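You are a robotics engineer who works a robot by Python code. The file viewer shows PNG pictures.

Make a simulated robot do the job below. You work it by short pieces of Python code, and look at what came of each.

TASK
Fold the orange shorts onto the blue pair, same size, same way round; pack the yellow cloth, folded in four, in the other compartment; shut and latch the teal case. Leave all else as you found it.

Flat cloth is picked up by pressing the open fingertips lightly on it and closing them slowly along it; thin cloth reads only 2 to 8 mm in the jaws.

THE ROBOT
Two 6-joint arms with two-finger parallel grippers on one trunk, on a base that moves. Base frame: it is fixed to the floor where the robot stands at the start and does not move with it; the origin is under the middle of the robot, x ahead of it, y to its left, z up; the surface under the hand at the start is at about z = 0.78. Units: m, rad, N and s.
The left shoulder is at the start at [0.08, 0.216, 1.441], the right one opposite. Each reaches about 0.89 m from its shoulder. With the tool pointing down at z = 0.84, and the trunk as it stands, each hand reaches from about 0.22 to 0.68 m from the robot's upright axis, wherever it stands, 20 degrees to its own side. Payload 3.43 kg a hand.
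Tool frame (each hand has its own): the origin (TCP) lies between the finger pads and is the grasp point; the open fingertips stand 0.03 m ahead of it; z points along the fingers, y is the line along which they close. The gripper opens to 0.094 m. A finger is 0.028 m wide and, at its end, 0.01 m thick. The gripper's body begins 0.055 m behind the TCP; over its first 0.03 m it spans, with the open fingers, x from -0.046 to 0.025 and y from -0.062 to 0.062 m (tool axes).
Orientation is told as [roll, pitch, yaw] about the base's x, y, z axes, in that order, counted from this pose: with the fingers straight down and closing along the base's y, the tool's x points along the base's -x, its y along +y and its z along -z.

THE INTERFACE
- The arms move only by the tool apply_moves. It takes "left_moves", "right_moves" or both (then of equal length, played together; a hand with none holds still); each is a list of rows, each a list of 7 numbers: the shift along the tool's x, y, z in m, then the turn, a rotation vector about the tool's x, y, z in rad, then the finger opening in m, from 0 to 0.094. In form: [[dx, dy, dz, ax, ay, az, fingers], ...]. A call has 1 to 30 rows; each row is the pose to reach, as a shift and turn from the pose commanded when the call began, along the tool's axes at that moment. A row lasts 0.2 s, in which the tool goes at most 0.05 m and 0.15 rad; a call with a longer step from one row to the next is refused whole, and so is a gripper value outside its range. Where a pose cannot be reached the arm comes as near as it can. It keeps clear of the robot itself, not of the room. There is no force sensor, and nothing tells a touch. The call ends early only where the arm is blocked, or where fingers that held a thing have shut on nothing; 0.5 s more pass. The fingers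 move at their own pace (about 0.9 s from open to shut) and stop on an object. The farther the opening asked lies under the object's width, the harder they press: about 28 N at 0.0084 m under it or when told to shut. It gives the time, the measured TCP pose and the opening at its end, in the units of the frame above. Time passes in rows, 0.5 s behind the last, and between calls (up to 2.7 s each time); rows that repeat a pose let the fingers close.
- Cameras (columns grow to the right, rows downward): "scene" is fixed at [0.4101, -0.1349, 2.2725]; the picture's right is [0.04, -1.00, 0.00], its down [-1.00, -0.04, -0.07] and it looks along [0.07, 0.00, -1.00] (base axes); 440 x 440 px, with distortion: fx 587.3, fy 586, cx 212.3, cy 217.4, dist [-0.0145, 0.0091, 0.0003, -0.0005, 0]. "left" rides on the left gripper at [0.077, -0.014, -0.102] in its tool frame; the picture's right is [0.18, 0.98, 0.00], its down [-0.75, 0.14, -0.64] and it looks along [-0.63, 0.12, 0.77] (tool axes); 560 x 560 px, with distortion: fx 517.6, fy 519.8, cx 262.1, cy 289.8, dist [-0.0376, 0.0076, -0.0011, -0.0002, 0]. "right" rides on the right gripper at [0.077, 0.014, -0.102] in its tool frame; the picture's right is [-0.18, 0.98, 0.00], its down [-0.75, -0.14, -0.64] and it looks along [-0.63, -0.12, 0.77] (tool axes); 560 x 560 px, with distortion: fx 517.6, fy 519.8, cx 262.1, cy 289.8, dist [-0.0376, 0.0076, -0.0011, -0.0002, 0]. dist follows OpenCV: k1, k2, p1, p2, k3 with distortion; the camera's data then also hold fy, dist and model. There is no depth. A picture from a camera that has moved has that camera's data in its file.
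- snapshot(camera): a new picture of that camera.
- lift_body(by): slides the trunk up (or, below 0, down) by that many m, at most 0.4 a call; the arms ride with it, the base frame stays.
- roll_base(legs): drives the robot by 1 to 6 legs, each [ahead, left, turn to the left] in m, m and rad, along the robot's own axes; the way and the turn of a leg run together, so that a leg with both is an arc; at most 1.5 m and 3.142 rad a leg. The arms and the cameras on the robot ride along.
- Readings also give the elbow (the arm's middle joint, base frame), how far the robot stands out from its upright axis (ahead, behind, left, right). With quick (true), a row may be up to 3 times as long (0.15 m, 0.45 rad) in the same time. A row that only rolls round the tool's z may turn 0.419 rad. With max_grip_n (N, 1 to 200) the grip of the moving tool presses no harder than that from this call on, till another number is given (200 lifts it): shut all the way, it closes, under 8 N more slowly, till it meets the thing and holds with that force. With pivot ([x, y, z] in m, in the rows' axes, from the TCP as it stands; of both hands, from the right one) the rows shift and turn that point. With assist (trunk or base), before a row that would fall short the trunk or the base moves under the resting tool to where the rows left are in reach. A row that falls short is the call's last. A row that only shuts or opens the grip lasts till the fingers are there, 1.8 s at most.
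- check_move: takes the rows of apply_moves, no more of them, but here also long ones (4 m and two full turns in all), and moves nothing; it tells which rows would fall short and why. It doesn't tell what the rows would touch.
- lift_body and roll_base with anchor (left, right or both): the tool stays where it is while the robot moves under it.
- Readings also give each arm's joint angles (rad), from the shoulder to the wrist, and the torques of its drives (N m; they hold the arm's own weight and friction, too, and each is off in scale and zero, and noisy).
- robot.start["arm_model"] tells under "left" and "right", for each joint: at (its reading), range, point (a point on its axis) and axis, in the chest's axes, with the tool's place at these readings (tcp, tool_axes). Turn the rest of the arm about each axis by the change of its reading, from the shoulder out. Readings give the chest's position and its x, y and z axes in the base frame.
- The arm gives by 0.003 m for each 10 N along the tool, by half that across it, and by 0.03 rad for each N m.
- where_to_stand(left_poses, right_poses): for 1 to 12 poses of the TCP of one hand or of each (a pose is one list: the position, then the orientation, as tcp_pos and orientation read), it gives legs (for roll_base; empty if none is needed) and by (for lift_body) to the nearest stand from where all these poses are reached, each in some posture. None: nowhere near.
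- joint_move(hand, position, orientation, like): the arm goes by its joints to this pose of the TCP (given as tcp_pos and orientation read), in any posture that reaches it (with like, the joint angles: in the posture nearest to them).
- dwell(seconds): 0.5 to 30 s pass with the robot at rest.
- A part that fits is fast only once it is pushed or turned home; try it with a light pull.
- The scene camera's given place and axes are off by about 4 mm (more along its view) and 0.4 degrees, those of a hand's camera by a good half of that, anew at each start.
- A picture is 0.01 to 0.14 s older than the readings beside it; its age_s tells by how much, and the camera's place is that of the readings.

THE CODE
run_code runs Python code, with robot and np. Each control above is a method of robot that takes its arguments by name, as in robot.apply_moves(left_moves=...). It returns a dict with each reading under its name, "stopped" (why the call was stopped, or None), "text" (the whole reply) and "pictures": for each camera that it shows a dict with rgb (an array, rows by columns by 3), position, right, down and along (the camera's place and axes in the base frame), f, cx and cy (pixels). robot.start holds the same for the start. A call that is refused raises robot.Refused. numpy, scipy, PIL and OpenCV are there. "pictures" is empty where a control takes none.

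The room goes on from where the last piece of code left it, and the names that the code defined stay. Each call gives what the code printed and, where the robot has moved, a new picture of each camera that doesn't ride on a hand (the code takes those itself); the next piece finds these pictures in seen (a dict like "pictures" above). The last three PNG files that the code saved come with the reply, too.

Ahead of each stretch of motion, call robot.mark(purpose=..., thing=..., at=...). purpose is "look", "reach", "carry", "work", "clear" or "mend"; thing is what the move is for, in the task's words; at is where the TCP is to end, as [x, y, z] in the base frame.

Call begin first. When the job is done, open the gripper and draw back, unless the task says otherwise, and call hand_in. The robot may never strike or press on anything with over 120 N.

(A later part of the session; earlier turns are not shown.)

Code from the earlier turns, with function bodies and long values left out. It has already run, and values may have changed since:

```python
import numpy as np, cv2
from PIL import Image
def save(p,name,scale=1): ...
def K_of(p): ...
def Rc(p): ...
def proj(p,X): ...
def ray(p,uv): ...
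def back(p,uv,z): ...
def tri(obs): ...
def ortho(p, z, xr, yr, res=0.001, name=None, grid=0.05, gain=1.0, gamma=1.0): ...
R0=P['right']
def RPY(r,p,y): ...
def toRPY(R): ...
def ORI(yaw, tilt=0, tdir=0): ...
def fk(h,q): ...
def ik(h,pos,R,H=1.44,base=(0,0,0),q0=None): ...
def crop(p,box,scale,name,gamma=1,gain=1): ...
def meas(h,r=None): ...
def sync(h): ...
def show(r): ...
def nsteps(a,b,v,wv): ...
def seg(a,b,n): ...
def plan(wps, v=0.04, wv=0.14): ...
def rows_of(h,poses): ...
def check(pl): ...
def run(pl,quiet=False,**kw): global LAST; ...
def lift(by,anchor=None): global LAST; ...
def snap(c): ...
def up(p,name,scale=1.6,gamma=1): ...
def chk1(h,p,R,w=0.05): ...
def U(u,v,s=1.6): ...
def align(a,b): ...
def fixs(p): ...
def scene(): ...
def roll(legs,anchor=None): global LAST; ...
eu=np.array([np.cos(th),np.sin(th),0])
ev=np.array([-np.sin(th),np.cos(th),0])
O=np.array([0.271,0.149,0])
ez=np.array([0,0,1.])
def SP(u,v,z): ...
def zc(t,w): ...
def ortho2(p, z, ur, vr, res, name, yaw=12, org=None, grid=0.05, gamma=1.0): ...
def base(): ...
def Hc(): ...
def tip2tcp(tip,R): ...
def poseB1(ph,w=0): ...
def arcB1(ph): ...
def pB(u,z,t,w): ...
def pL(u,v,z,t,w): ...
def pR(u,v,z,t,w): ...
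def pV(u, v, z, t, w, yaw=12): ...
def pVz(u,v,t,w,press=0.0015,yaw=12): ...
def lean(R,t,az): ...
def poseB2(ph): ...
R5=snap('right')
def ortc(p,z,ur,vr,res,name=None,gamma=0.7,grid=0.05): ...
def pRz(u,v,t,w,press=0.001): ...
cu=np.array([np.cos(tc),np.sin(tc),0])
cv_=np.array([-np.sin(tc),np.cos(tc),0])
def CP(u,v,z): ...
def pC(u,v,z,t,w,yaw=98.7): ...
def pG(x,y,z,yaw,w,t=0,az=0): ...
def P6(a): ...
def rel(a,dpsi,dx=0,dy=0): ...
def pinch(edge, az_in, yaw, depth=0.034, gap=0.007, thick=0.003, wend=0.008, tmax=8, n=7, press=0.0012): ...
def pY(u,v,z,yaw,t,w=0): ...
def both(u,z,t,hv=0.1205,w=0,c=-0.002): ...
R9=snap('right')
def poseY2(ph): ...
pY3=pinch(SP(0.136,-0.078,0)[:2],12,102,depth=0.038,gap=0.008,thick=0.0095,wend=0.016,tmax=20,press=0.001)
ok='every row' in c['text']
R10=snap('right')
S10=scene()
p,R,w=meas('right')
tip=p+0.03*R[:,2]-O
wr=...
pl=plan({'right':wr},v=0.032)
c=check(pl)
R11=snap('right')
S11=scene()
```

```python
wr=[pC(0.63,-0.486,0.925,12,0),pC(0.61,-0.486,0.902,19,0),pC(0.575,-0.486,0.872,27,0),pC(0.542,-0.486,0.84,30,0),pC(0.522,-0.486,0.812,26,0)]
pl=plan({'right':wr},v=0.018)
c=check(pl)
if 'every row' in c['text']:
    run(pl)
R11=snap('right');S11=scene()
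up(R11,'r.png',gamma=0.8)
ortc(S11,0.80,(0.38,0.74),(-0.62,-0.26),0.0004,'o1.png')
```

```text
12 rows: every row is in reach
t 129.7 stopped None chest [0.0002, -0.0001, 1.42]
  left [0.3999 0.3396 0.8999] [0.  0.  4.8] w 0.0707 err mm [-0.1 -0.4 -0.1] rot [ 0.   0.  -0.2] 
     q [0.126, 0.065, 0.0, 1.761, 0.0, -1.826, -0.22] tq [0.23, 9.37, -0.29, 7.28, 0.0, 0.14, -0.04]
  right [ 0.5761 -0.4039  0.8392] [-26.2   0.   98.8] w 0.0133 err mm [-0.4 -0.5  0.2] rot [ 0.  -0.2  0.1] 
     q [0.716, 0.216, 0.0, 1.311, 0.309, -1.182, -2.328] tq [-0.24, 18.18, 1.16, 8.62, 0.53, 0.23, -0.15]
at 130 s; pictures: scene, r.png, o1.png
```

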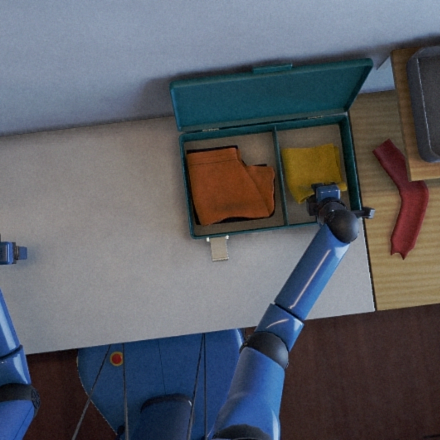

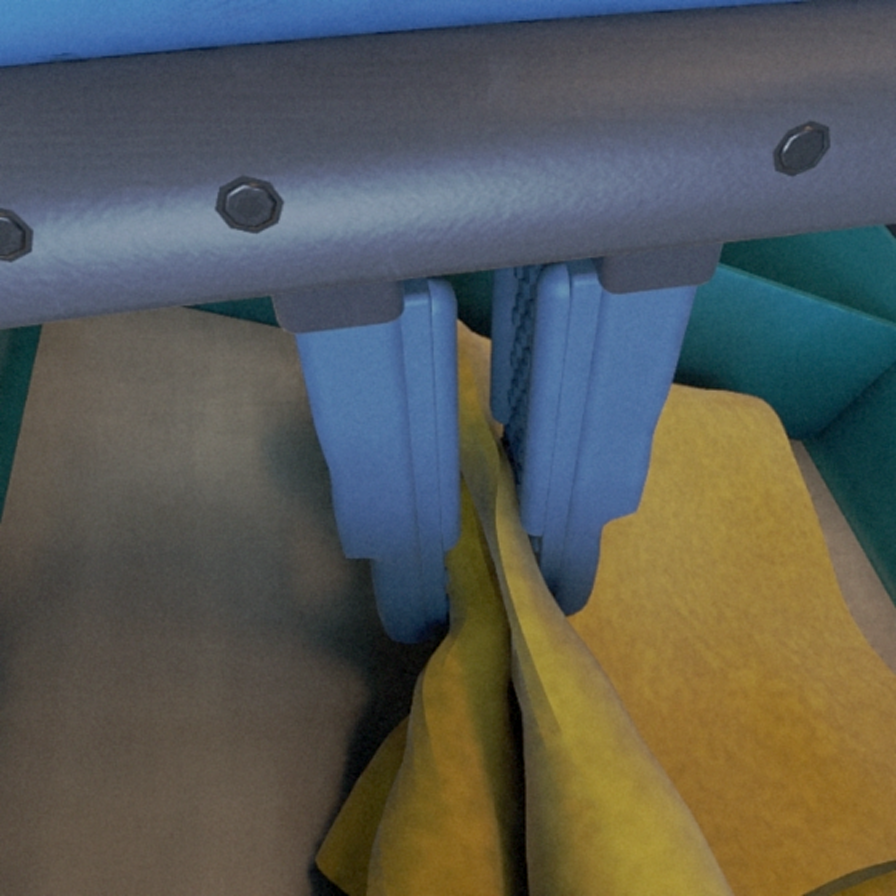

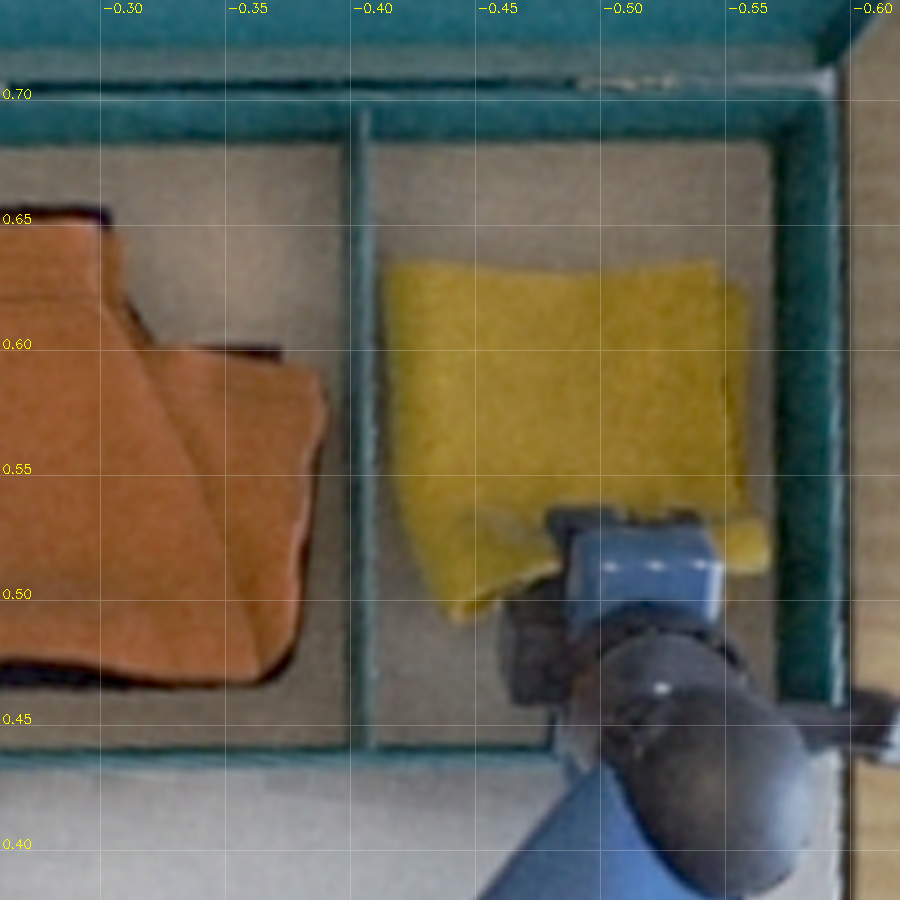

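```python
def toC(X): X=np.atleast_2d(X);return np.c_[X@cu,X@cv_,X[:,2]]
print(toC(back(R11,[U(318,860),U(408,718),U(345,895)],0.788)))
ortc(R11,0.788,(0.42,0.68),(-0.60,-0.38),0.00025,'o1.png',gamma=0.6,grid=0.02)
crop(R11,(200,0,420,200),4.5,None)
im=up(R11,None,4,0.6)[1300:2240,600:1700];Image.fromarray(im).save('r.png')
```

```text
[[ 0.4965 -0.5281  0.788 ]
 [ 0.5154 -0.5048  0.788 ]
 [ 0.5005 -0.5335  0.788 ]]
at 130 s; pictures: o1.png, r.png
```

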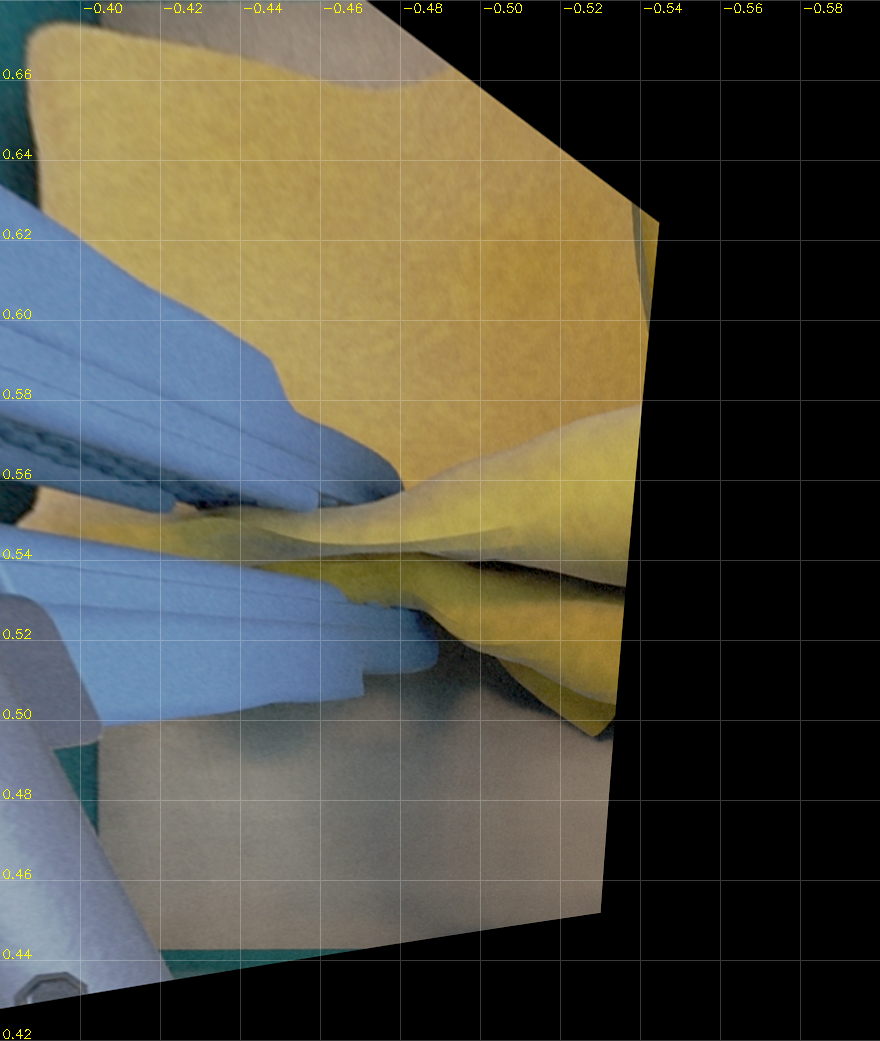

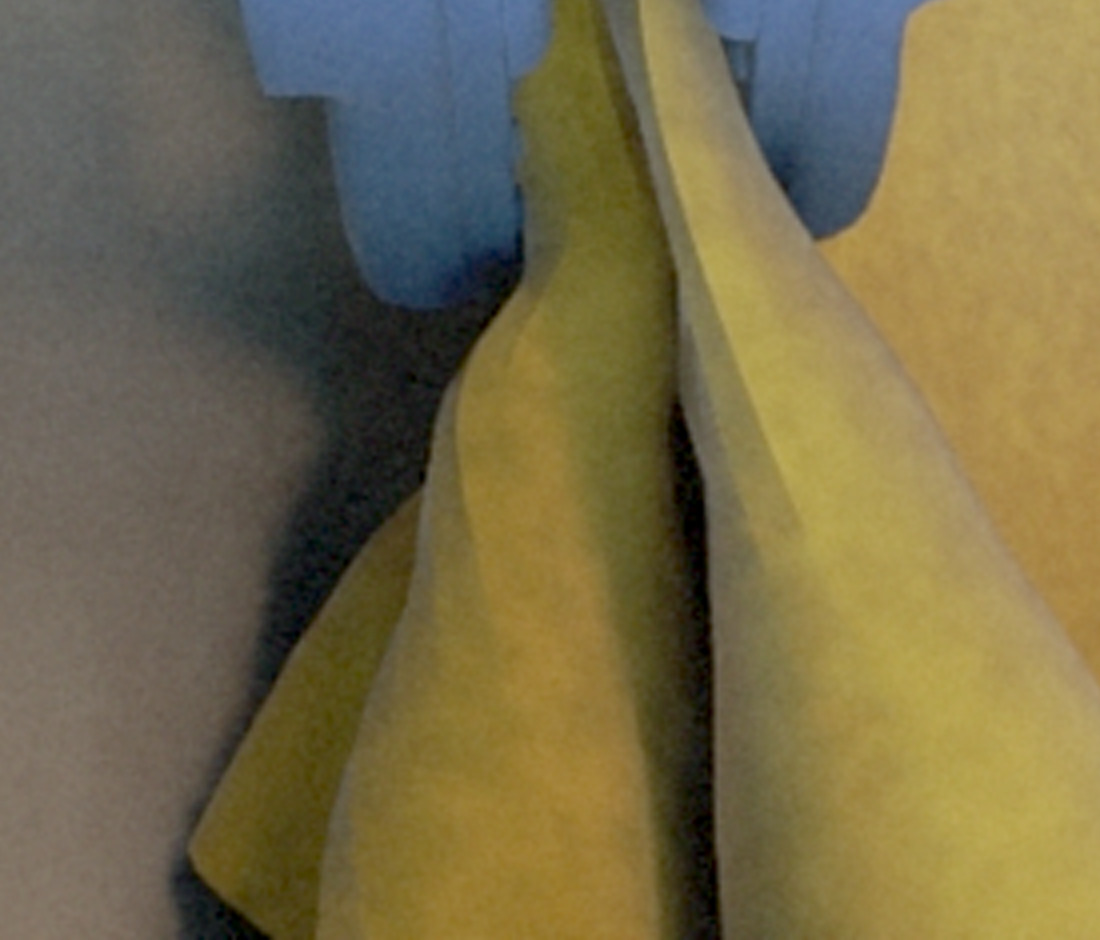

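```python
pl=plan({'right':[pC(0.506,-0.487,0.808,23,0)]},v=0.008)
run(pl)
R12=snap('right');S12=scene()
up(R12,'r.png',gamma=0.7)
ortc(S12,0.80,(0.38,0.74),(-0.62,-0.26),0.0004,'o1.png')
```

```text
t 130.7 stopped None chest [0.0005, -0.0001, 1.4199]
  left [0.4001 0.3396 0.8998] [0.  0.  4.8] w 0.0707 err mm [ 0.1 -0.4 -0.2] rot [ 0.   0.  -0.2] 
     q [0.126, 0.065, 0.0, 1.761, 0.0, -1.826, -0.22] tq [0.12, 9.39, -0.27, 7.33, 0.01, 0.14, -0.05]
  right [ 0.5617 -0.4063  0.836 ] [-22.9   0.   98.8] w 0.0133 err mm [-0.6  0.3  0.4] rot [-0.   0.1  0.1] 
     q [0.723, 0.206, 0.0, 1.33, 0.267, -1.234, -2.318] tq [-0.47, 18.44, 1.38, 8.47, 0.49, 0.27, -0.17]
at 131 s; pictures: scene, r.png, o1.png
```

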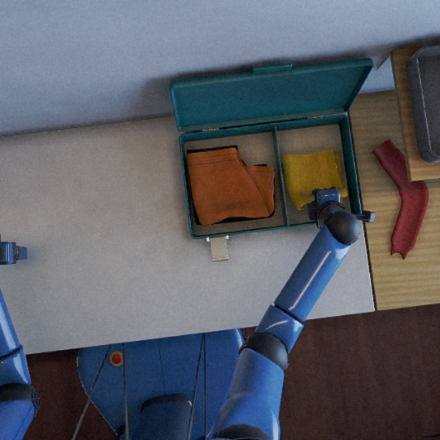

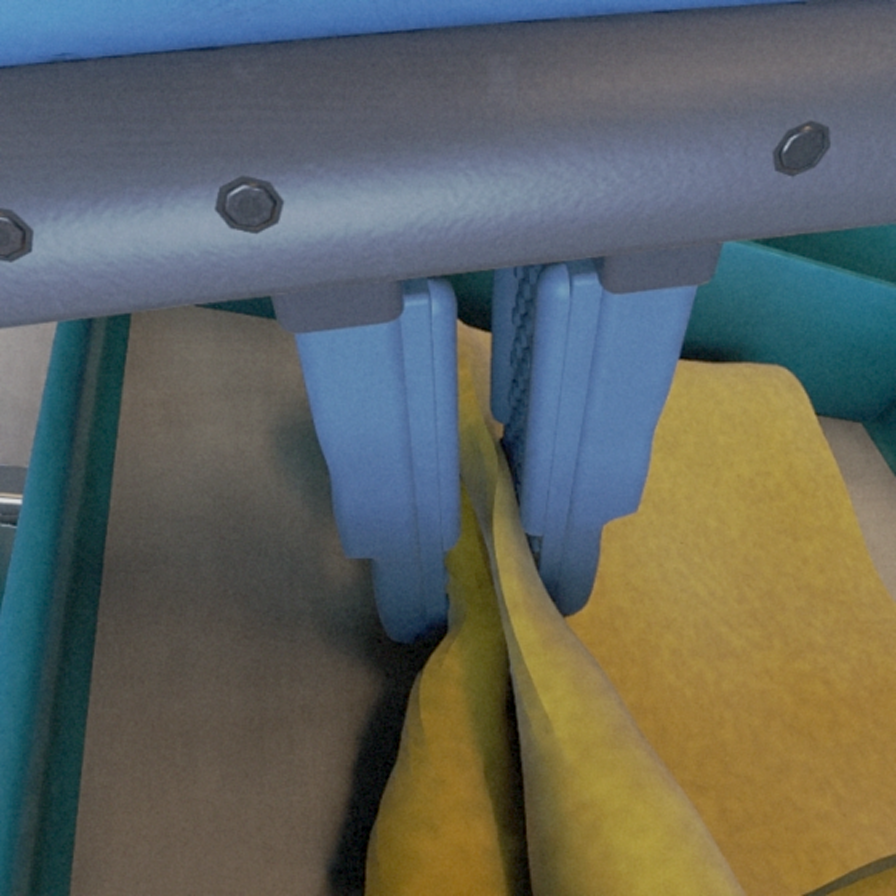

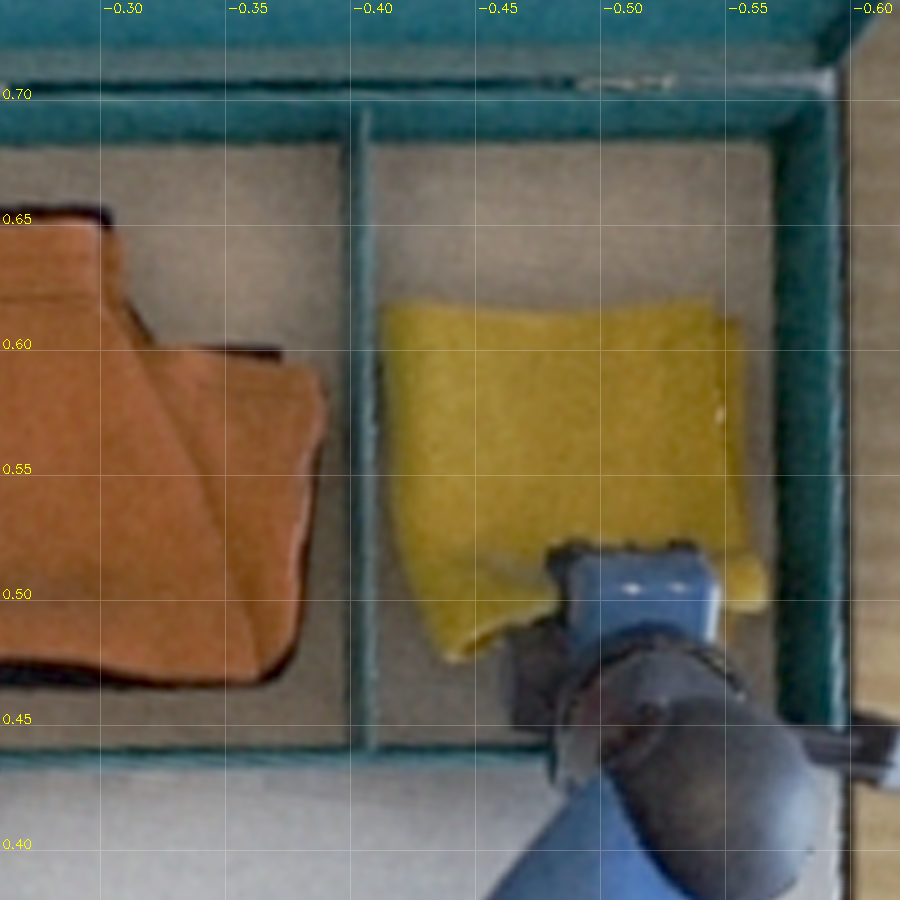

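```python
robot.mark(purpose='mend',thing='yellow cloth',at=list(pC(0.545,-0.487,0.865,30,0)[0]))
pl=plan({'right':[pC(0.516,-0.487,0.83,27,0),pC(0.548,-0.489,0.868,30,0)]},v=0.018)
run(pl)
R13=snap('right');S13=scene()
up(R13,'r.png',gamma=0.6)
ortc(R13,0.788,(0.42,0.68),(-0.60,-0.38),0.00025,'o1.png',gamma=0.6,grid=0.02)
ortc(S13,0.80,(0.38,0.74),(-0.62,-0.26),0.0004,'o2.png')
```

```text
t 132.2 stopped None chest [0.0004, -0.0001, 1.4199]
  left [0.4001 0.3395 0.8998] [0.  0.  4.8] w 0.0707 err mm [ 0.1 -0.5 -0.2] rot [ 0.   0.  -0.2] 
     q [0.126, 0.065, 0.0, 1.761, 0.0, -1.826, -0.22] tq [0.28, 9.45, -0.26, 7.29, 0.02, 0.13, -0.05]
  right [ 0.6004 -0.4027  0.8943] [-29.9  -0.3  98.9] w 0.0133 err mm [-0.4  0.1  0.3] rot [0.3 0.1 0.2] 
     q [0.703, 0.239, 0.0, 1.433, 0.337, -1.272, -2.283] tq [-0.55, 19.47, 1.22, 9.55, 0.78, 0.65, -0.14]
at 132 s; pictures: scene, r.png, o1.png, o2.png
```

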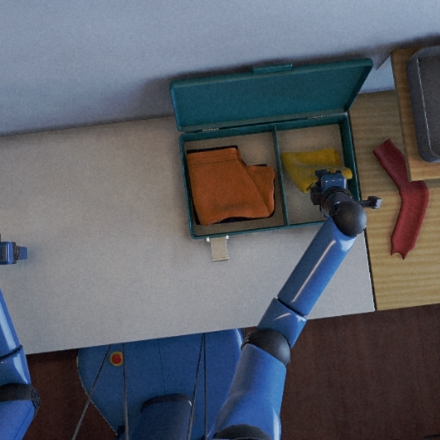

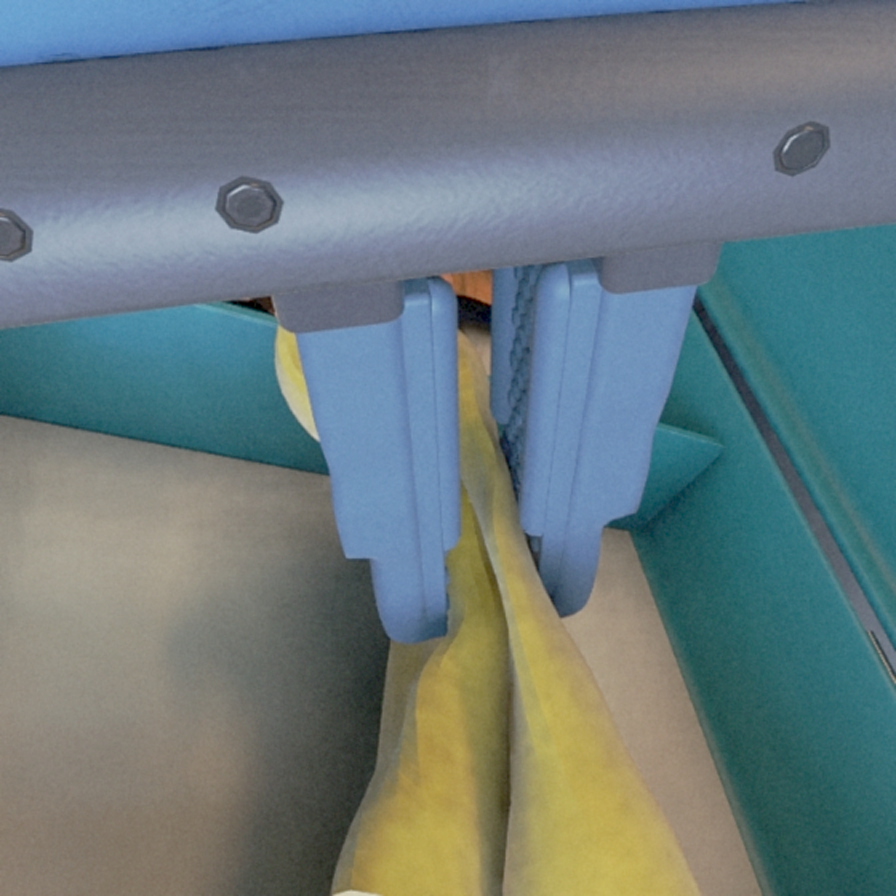

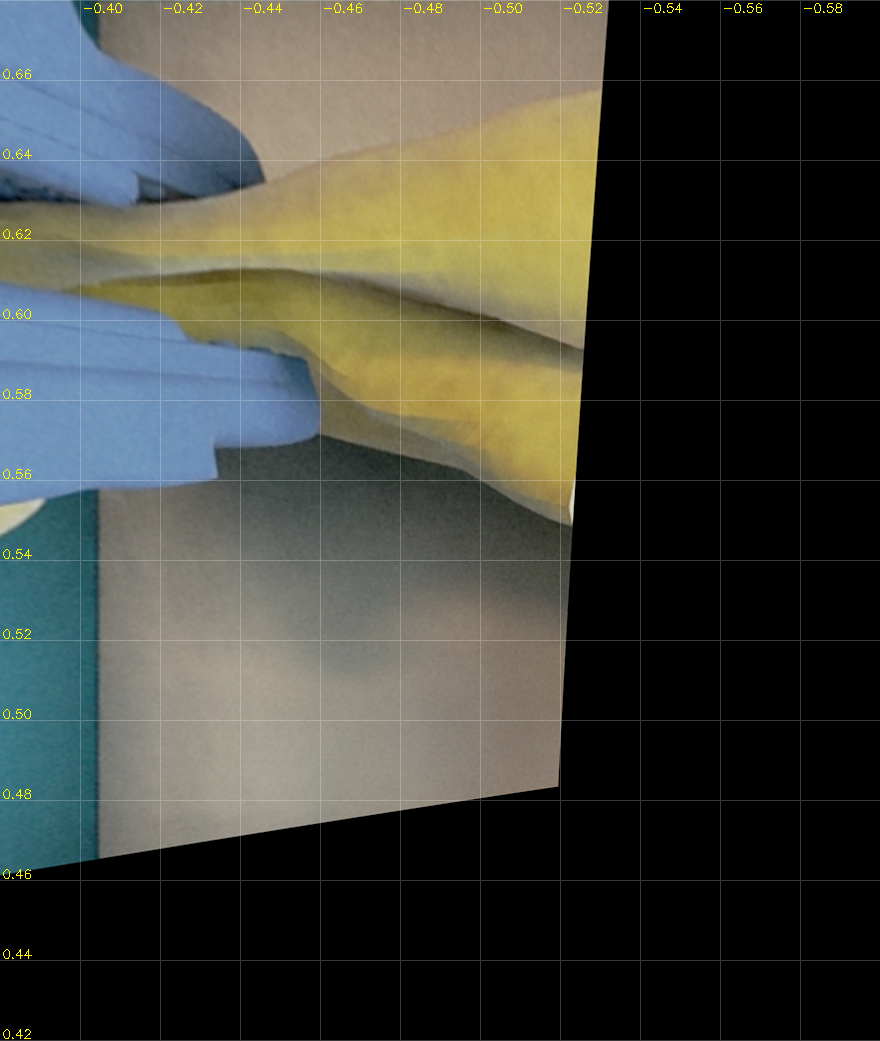

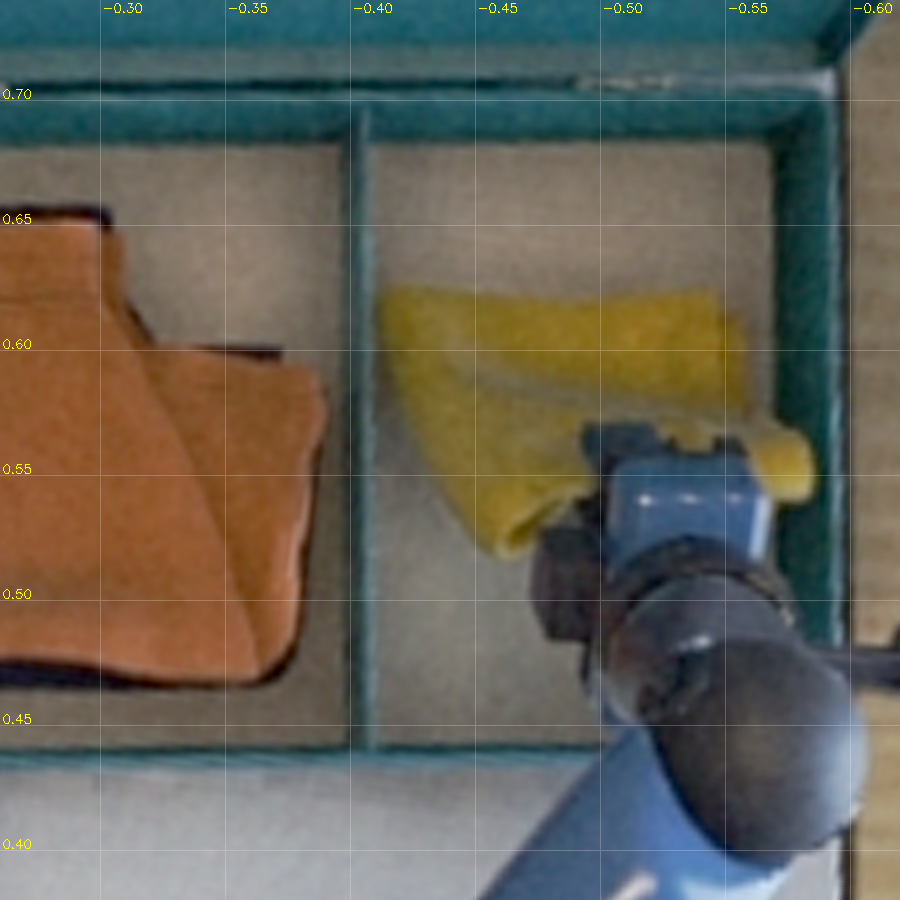

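```python
robot.mark(purpose='carry',thing='yellow cloth',at=list(pC(0.503,-0.488,0.808,23,0)[0]))
pl=plan({'right':[pC(0.525,-0.489,0.845,30,0),pC(0.510,-0.489,0.823,27,0)]},v=0.014)
run(pl,quiet=True)
Ra=snap('right')
pl=plan({'right':[pC(0.502,-0.489,0.808,23,0)]},v=0.01)
run(pl)
R14=snap('right');S14=scene()
Image.fromarray(np.hstack([up(Ra,None,1.3,0.6),up(R14,None,1.3,0.6)])).save('r.png')
ortc(S14,0.80,(0.38,0.74),(-0.62,-0.26),0.0004,'o2.png')
```

```text
t 134.4 stopped None chest [0.0005, -0.0001, 1.4199]
  left [0.4001 0.3395 0.8998] [0.  0.  4.8] w 0.0707 err mm [ 0.1 -0.5 -0.2] rot [ 0.   0.  -0.2] 
     q [0.126, 0.065, 0.0, 1.761, 0.0, -1.826, -0.22] tq [0.13, 9.45, -0.29, 7.31, 0.01, 0.15, -0.04]
  right [ 0.5585 -0.4089  0.836 ] [-23.   -0.2  98.6] w 0.0133 err mm [-0.1  0.3  0.4] rot [ 0.2  0.1 -0.1] 
     q [0.733, 0.202, 0.0, 1.335, 0.274, -1.237, -2.325] tq [-0.63, 18.55, 1.1, 8.9, 0.47, 0.15, -0.12]
at 134 s; pictures: scene, r.png, o2.png
```

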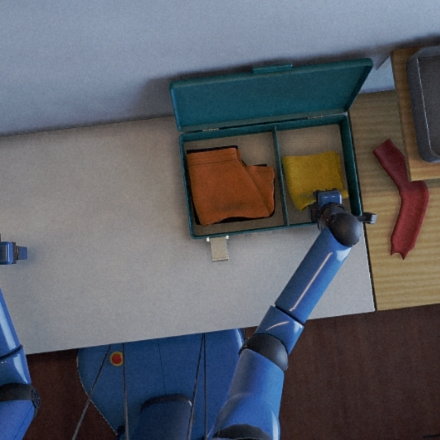

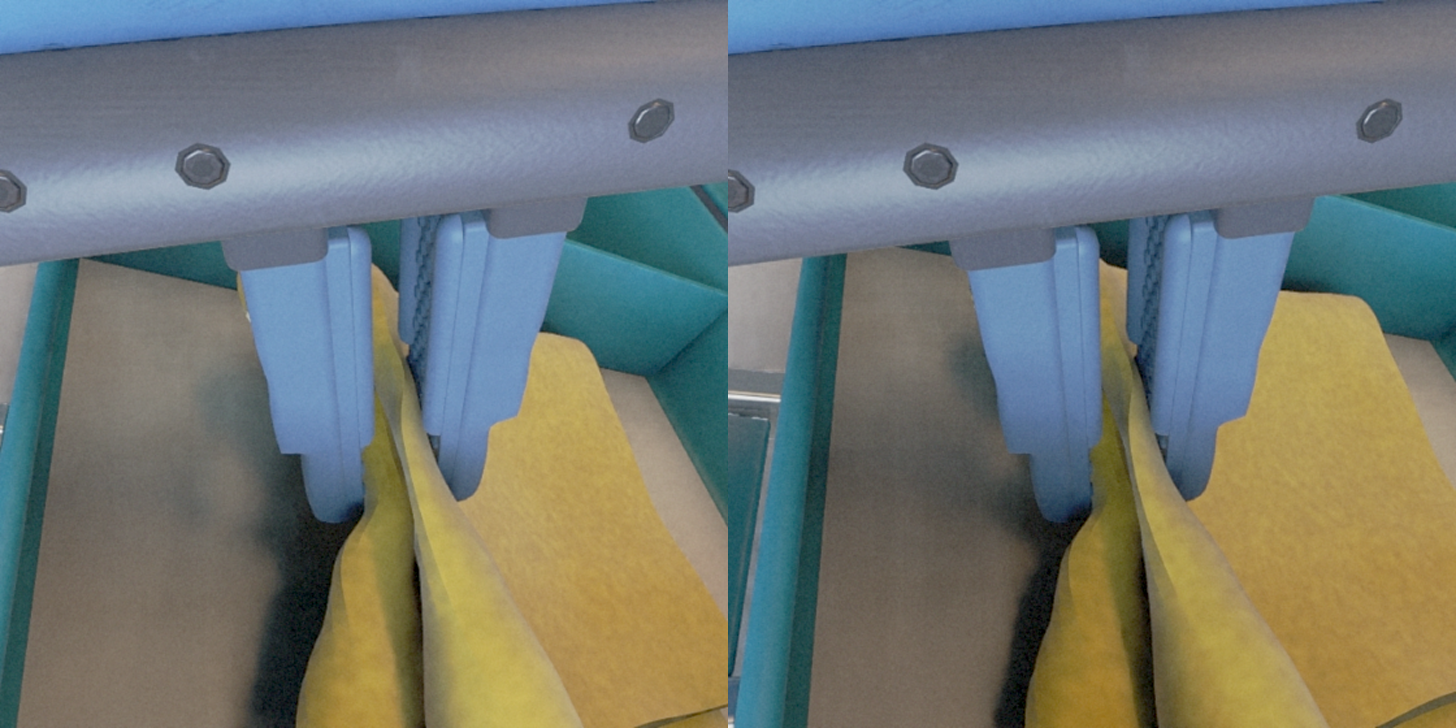

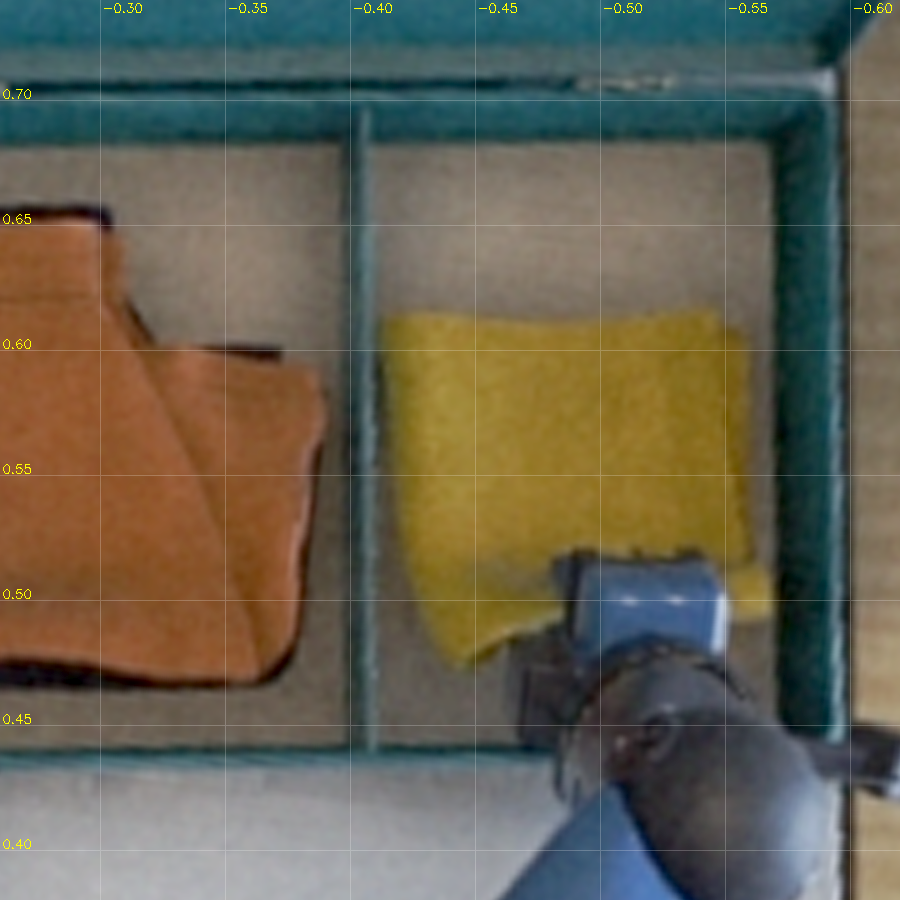

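```python
wr=[pC(0.501,-0.489,0.809,19,0.022),pC(0.497,-0.489,0.811,13,0.032),pC(0.492,-0.489,0.812,7,0.042),pC(0.488,-0.489,0.813,2,0.05),pC(0.488,-0.489,0.816,1,0.05),pC(0.488,-0.49,0.85,1,0.05),pC(0.49,-0.495,0.89,1,0.05)]
pl=plan({'right':wr},v=0.02)
c=check(pl)
if 'every row' in c['text']:
    robot.mark(purpose='clear',thing='yellow cloth',at=list(pl['right'][-1][0]))
    run(pl)
R15=snap('right');S15=scene()
up(R15,'r.png',gamma=0.7)
ortc(S15,0.80,(0.38,0.74),(-0.62,-0.14),0.0004,'o1.png')
crop(S15,(160,40,400,150),6,'o2.png',0.6)
```

```text
10 rows: every row is in reach
t 136.9 stopped None chest [0.0003, -0.0001, 1.4199]
  left [0.4    0.3396 0.8998] [0.  0.  4.8] w 0.0707 err mm [ 0.  -0.4 -0.2] rot [ 0.   0.  -0.2] 
     q [0.126, 0.065, 0.0, 1.761, 0.0, -1.826, -0.22] tq [0.14, 9.34, -0.32, 7.35, 0.01, 0.12, -0.03]
  right [ 0.5579 -0.4152  0.9208] [-1.  -0.3 98.6] w 0.0501 err mm [-0.8  0.1  0.8] rot [ 0.3  0.1 -0.1] 
     q [0.642, 0.384, 0.0, 1.389, 0.014, -1.763, -2.183] tq [-0.43, 22.72, 1.33, 8.67, 0.32, -0.27, -0.12]
at 137 s; pictures: scene, r.png, o1.png, o2.png
```

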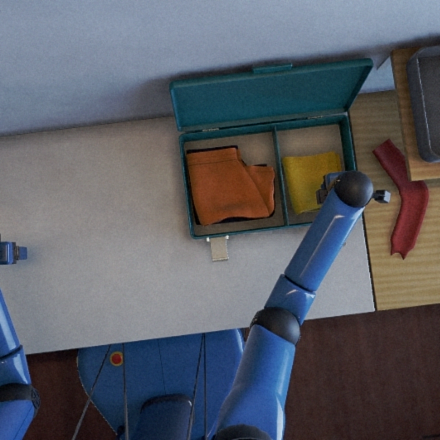

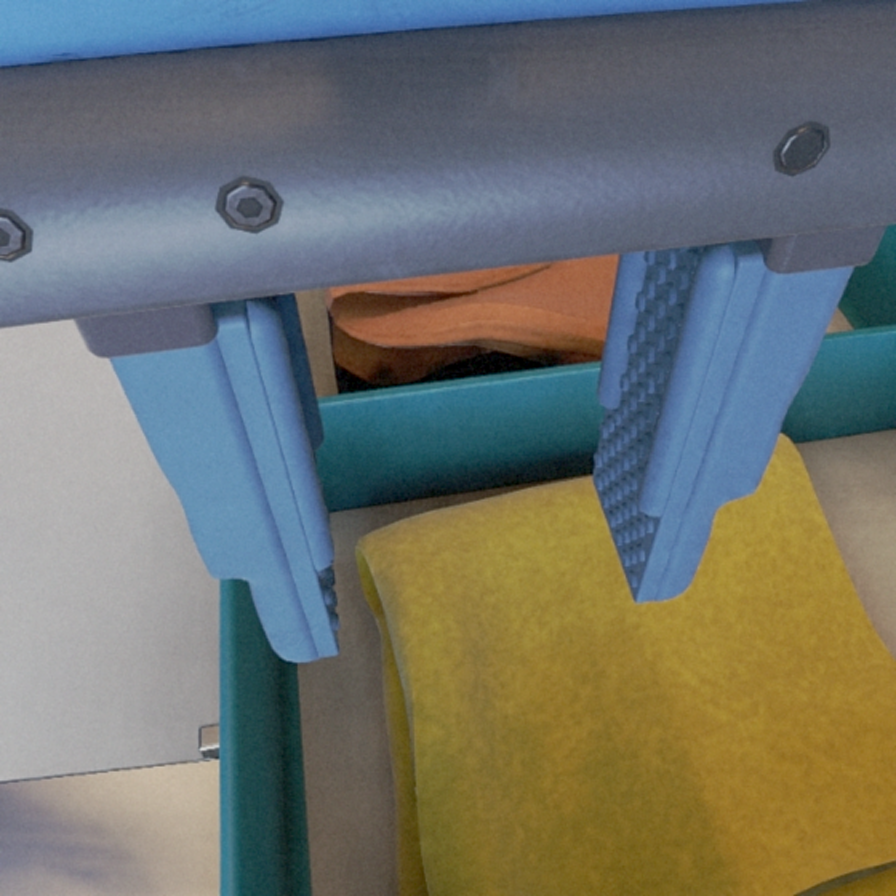

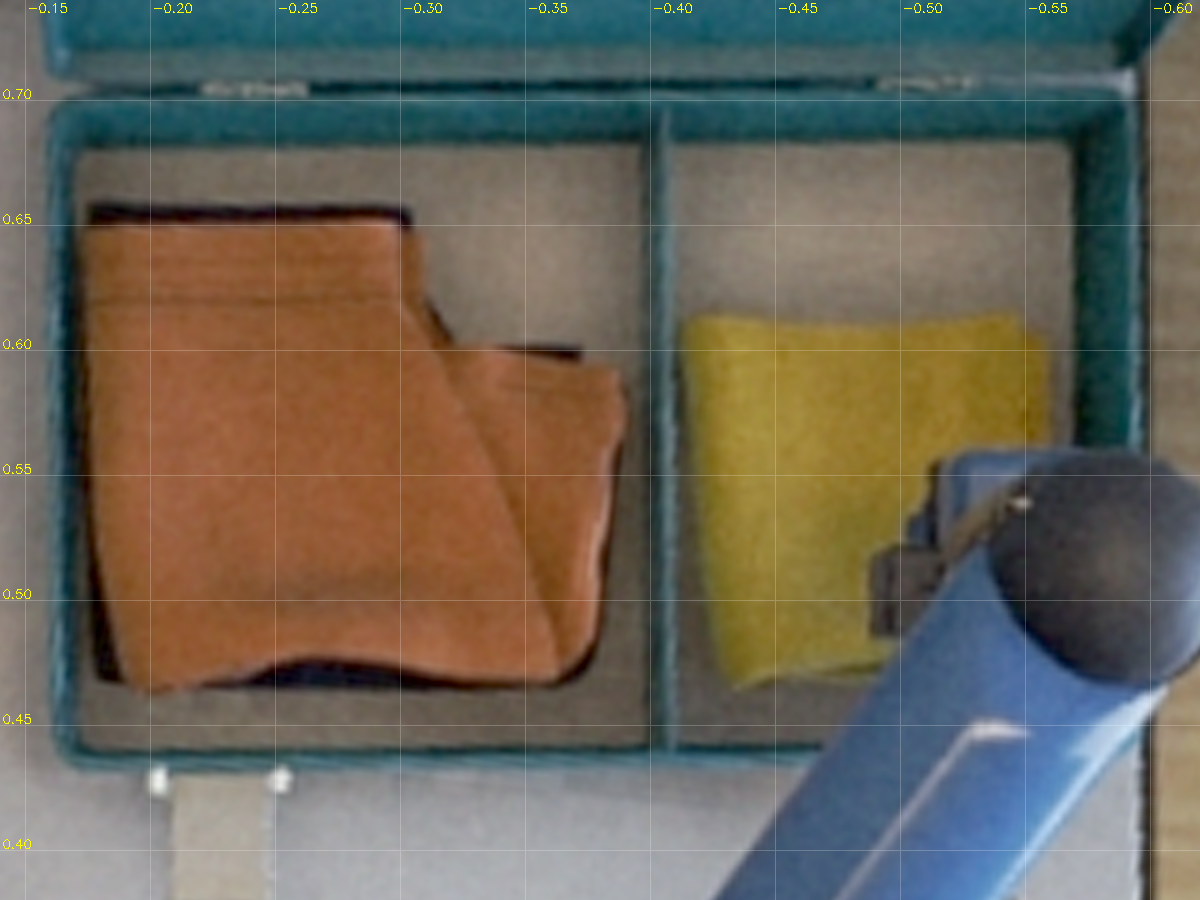

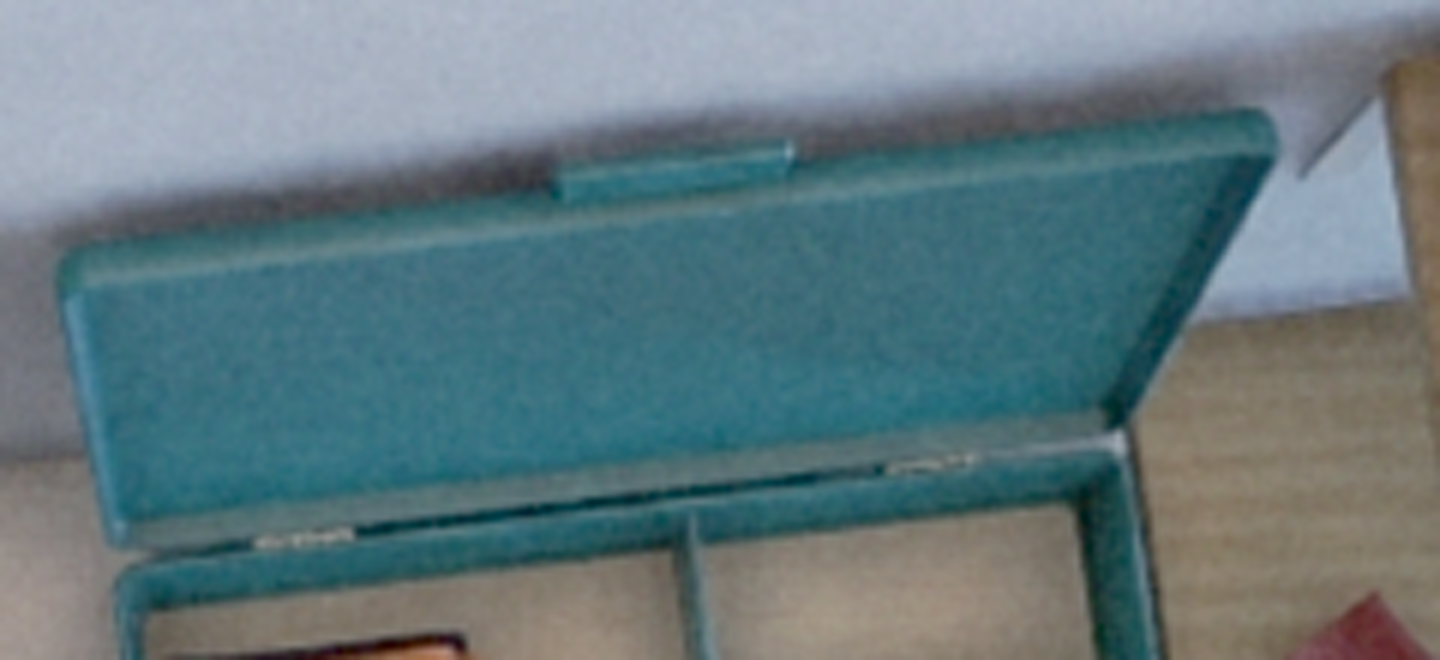

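```python
def sc(u,v): return (160+(u+0.5)/6-0.5,40+(v+0.5)/6-0.5)
pts={'TL_rim':sc(62,275),'TR_rim':sc(1277,145),'tabL_top':sc(556,170),'tabR_top':sc(793,143),'tabL_root':sc(560,200),'tabR_root':sc(795,172),'mid_back':sc(850,158),'mid_rim':sc(852,182),'mid_inner':sc(853,197)}
for z in(1.06,1.08,1.10,1.12):
    print(z,{k:toC(back(S15,[v],z))[0][:2].round(3).tolist() for k,v in pts.items()})
# lid's left edge seen in earlier hand pictures
up(R0,'a.png',2,0.6)
# latch from two hand views + scene
Image.fromarray(np.hstack([up(R5,None,3,0.7)[900:1500,1100:1680],up(R9,None,3,0.7)[1080:1680,1100:1680]])).save('b.png')
crop(S15,(200,228,240,268),20,'c.png',0.8)
```

```text
1.06 {'TL_rim': [0.751, -0.16], 'TR_rim': [0.75, -0.591], 'tabL_top': [0.769, -0.337], 'tabR_top': [0.769, -0.421], 'tabL_root': [0.758, -0.337], 'tabR_root': [0.759, -0.42], 'mid_back': [0.762, -0.44], 'mid_rim': [0.753, -0.44], 'mid_inner': [0.748, -0.439]}
1.08 {'TL_rim': [0.744, -0.161], 'TR_rim': [0.744, -0.584], 'tabL_top': [0.763, -0.334], 'tabR_top': [0.763, -0.417], 'tabL_root': [0.752, -0.334], 'tabR_root': [0.753, -0.416], 'mid_back': [0.756, -0.436], 'mid_rim': [0.747, -0.436], 'mid_inner': [0.742, -0.435]}
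1.1 {'TL_rim': [0.738, -0.161], 'TR_rim': [0.738, -0.578], 'tabL_top': [0.756, -0.332], 'tabR_top': [0.757, -0.413], 'tabL_root': [0.746, -0.332], 'tabR_root': [0.747, -0.413], 'mid_back': [0.749, -0.432], 'mid_rim': [0.741, -0.432], 'mid_inner': [0.736, -0.431]}
1.12 {'TL_rim': [0.732, -0.162], 'TR_rim': [0.732, -0.571], 'tabL_top': [0.75, -0.33], 'tabR_top': [0.75, -0.41], 'tabL_root': [0.74, -0.33], 'tabR_root': [0.74, -0.409], 'mid_back': [0.743, -0.428], 'mid_rim': [0.735, -0.428], 'mid_inner': [0.73, -0.427]}
at 137 s; pictures: a.png, b.png, c.png
```

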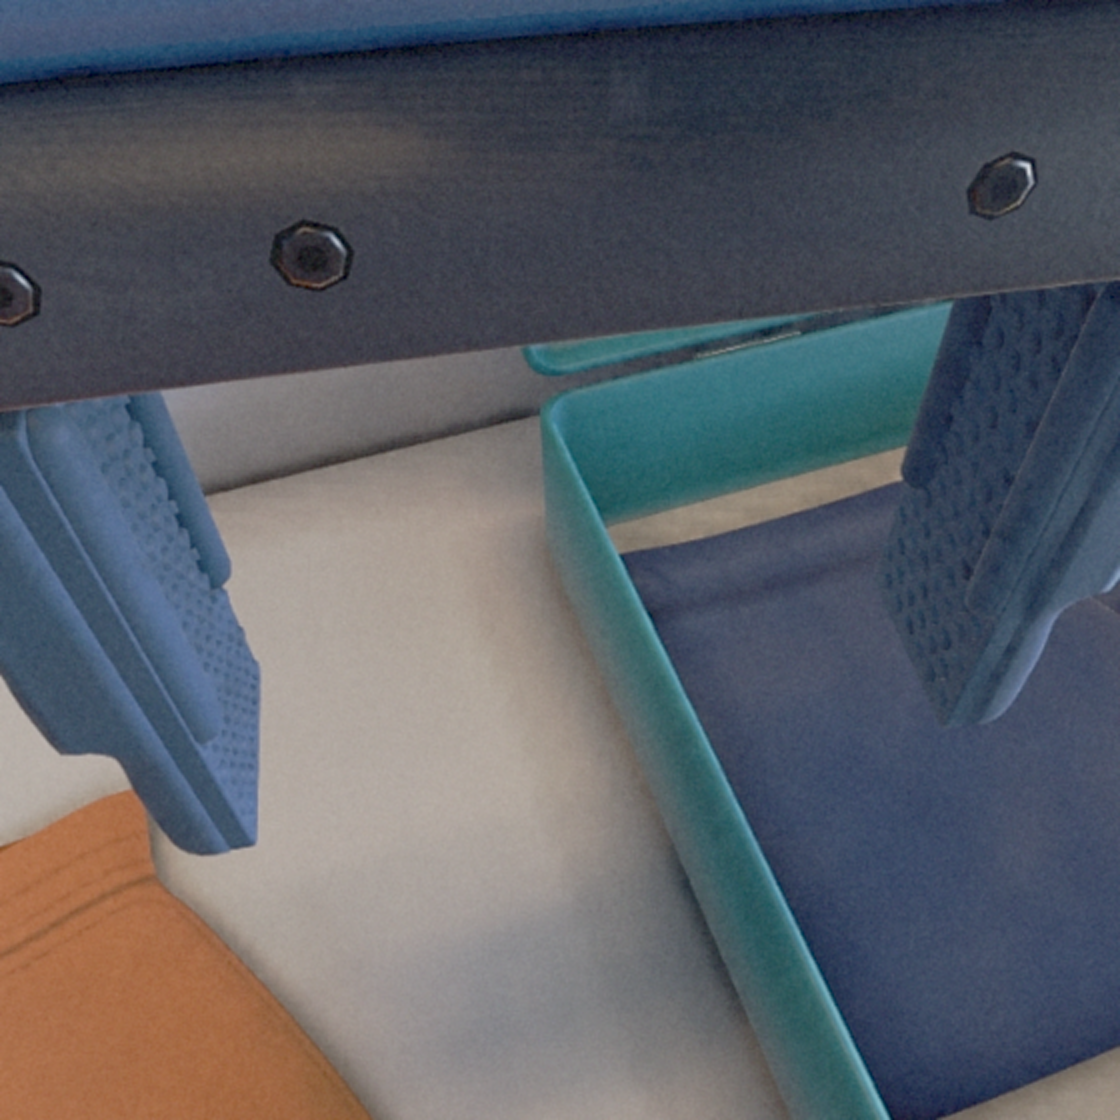

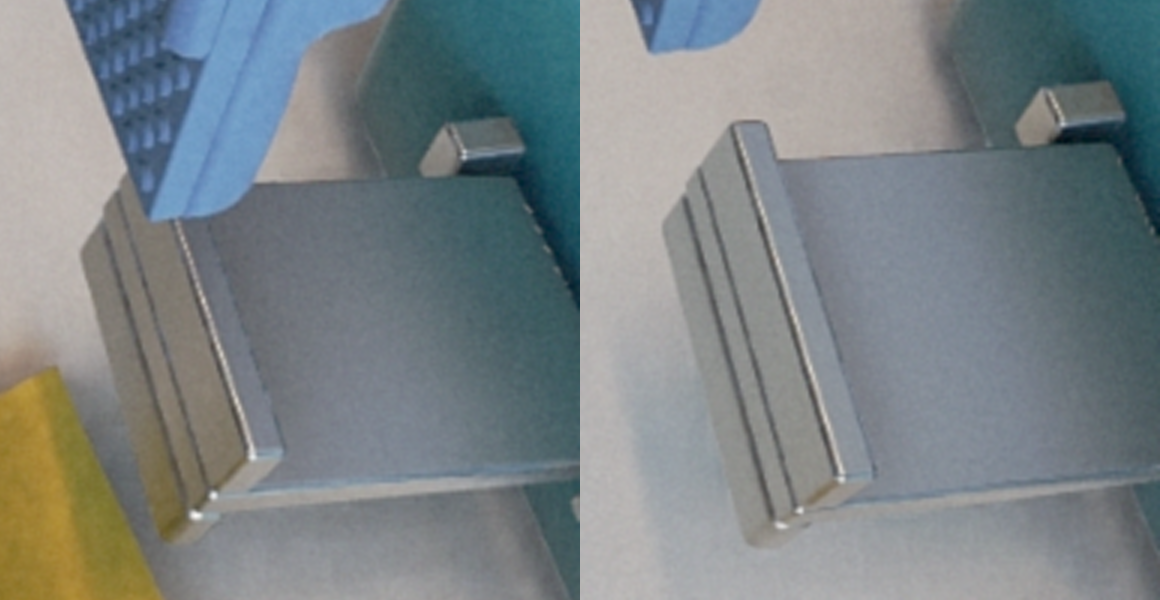

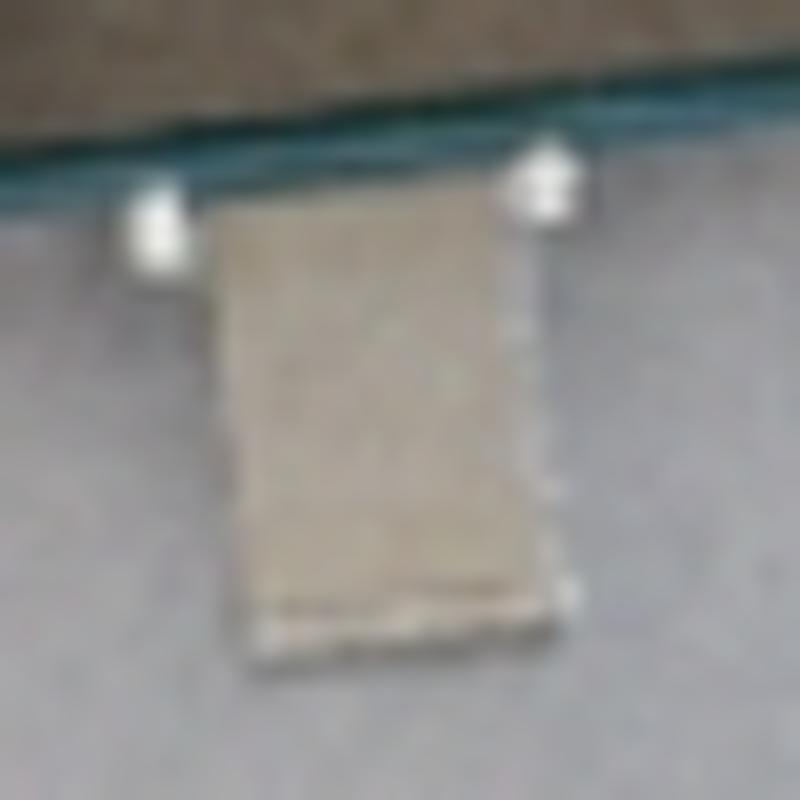

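```python
pl=plan({'right':[pC(0.485,-0.39,0.965,12,0.094,yaw=62)]})
c=check(pl)
if 'every row' in c['text']:
    robot.mark(purpose='reach',thing='teal case',at=list(pC(0.748,-0.372,1.125,50,0.094,yaw=8.7)[0]))
    run(pl)
R16=snap('right');S16=scene()
up(R16,'r.png',2,gamma=0.7)
ortc(S16,0.80,(0.38,0.74),(-0.62,-0.14),0.0004,'o1.png')
```

```text
5 rows: every row is in reach
t 138.4 stopped None chest [0.0006, -0.0005, 1.4199]
  left [0.4002 0.3393 0.8998] [0.  0.  4.8] w 0.0707 err mm [ 0.2 -0.7 -0.2] rot [ 0.   0.  -0.2] 
     q [0.126, 0.065, 0.0, 1.761, 0.0, -1.826, -0.22] tq [0.19, 9.17, -0.28, 7.38, -0.02, 0.12, -0.04]
  right [ 0.5317 -0.3132  0.9947] [-9.8 -7.2 62.4] w 0.094 err mm [-0.5 -0.1  0.4] rot [ 0.  -0.1 -0.2] 
     q [0.494, 0.168, 0.0, 1.927, 0.099, -1.902, -1.353] tq [-0.19, 17.12, 1.17, 7.74, 0.52, 0.04, -0.26]
at 138 s; pictures: scene, r.png, o1.png
```

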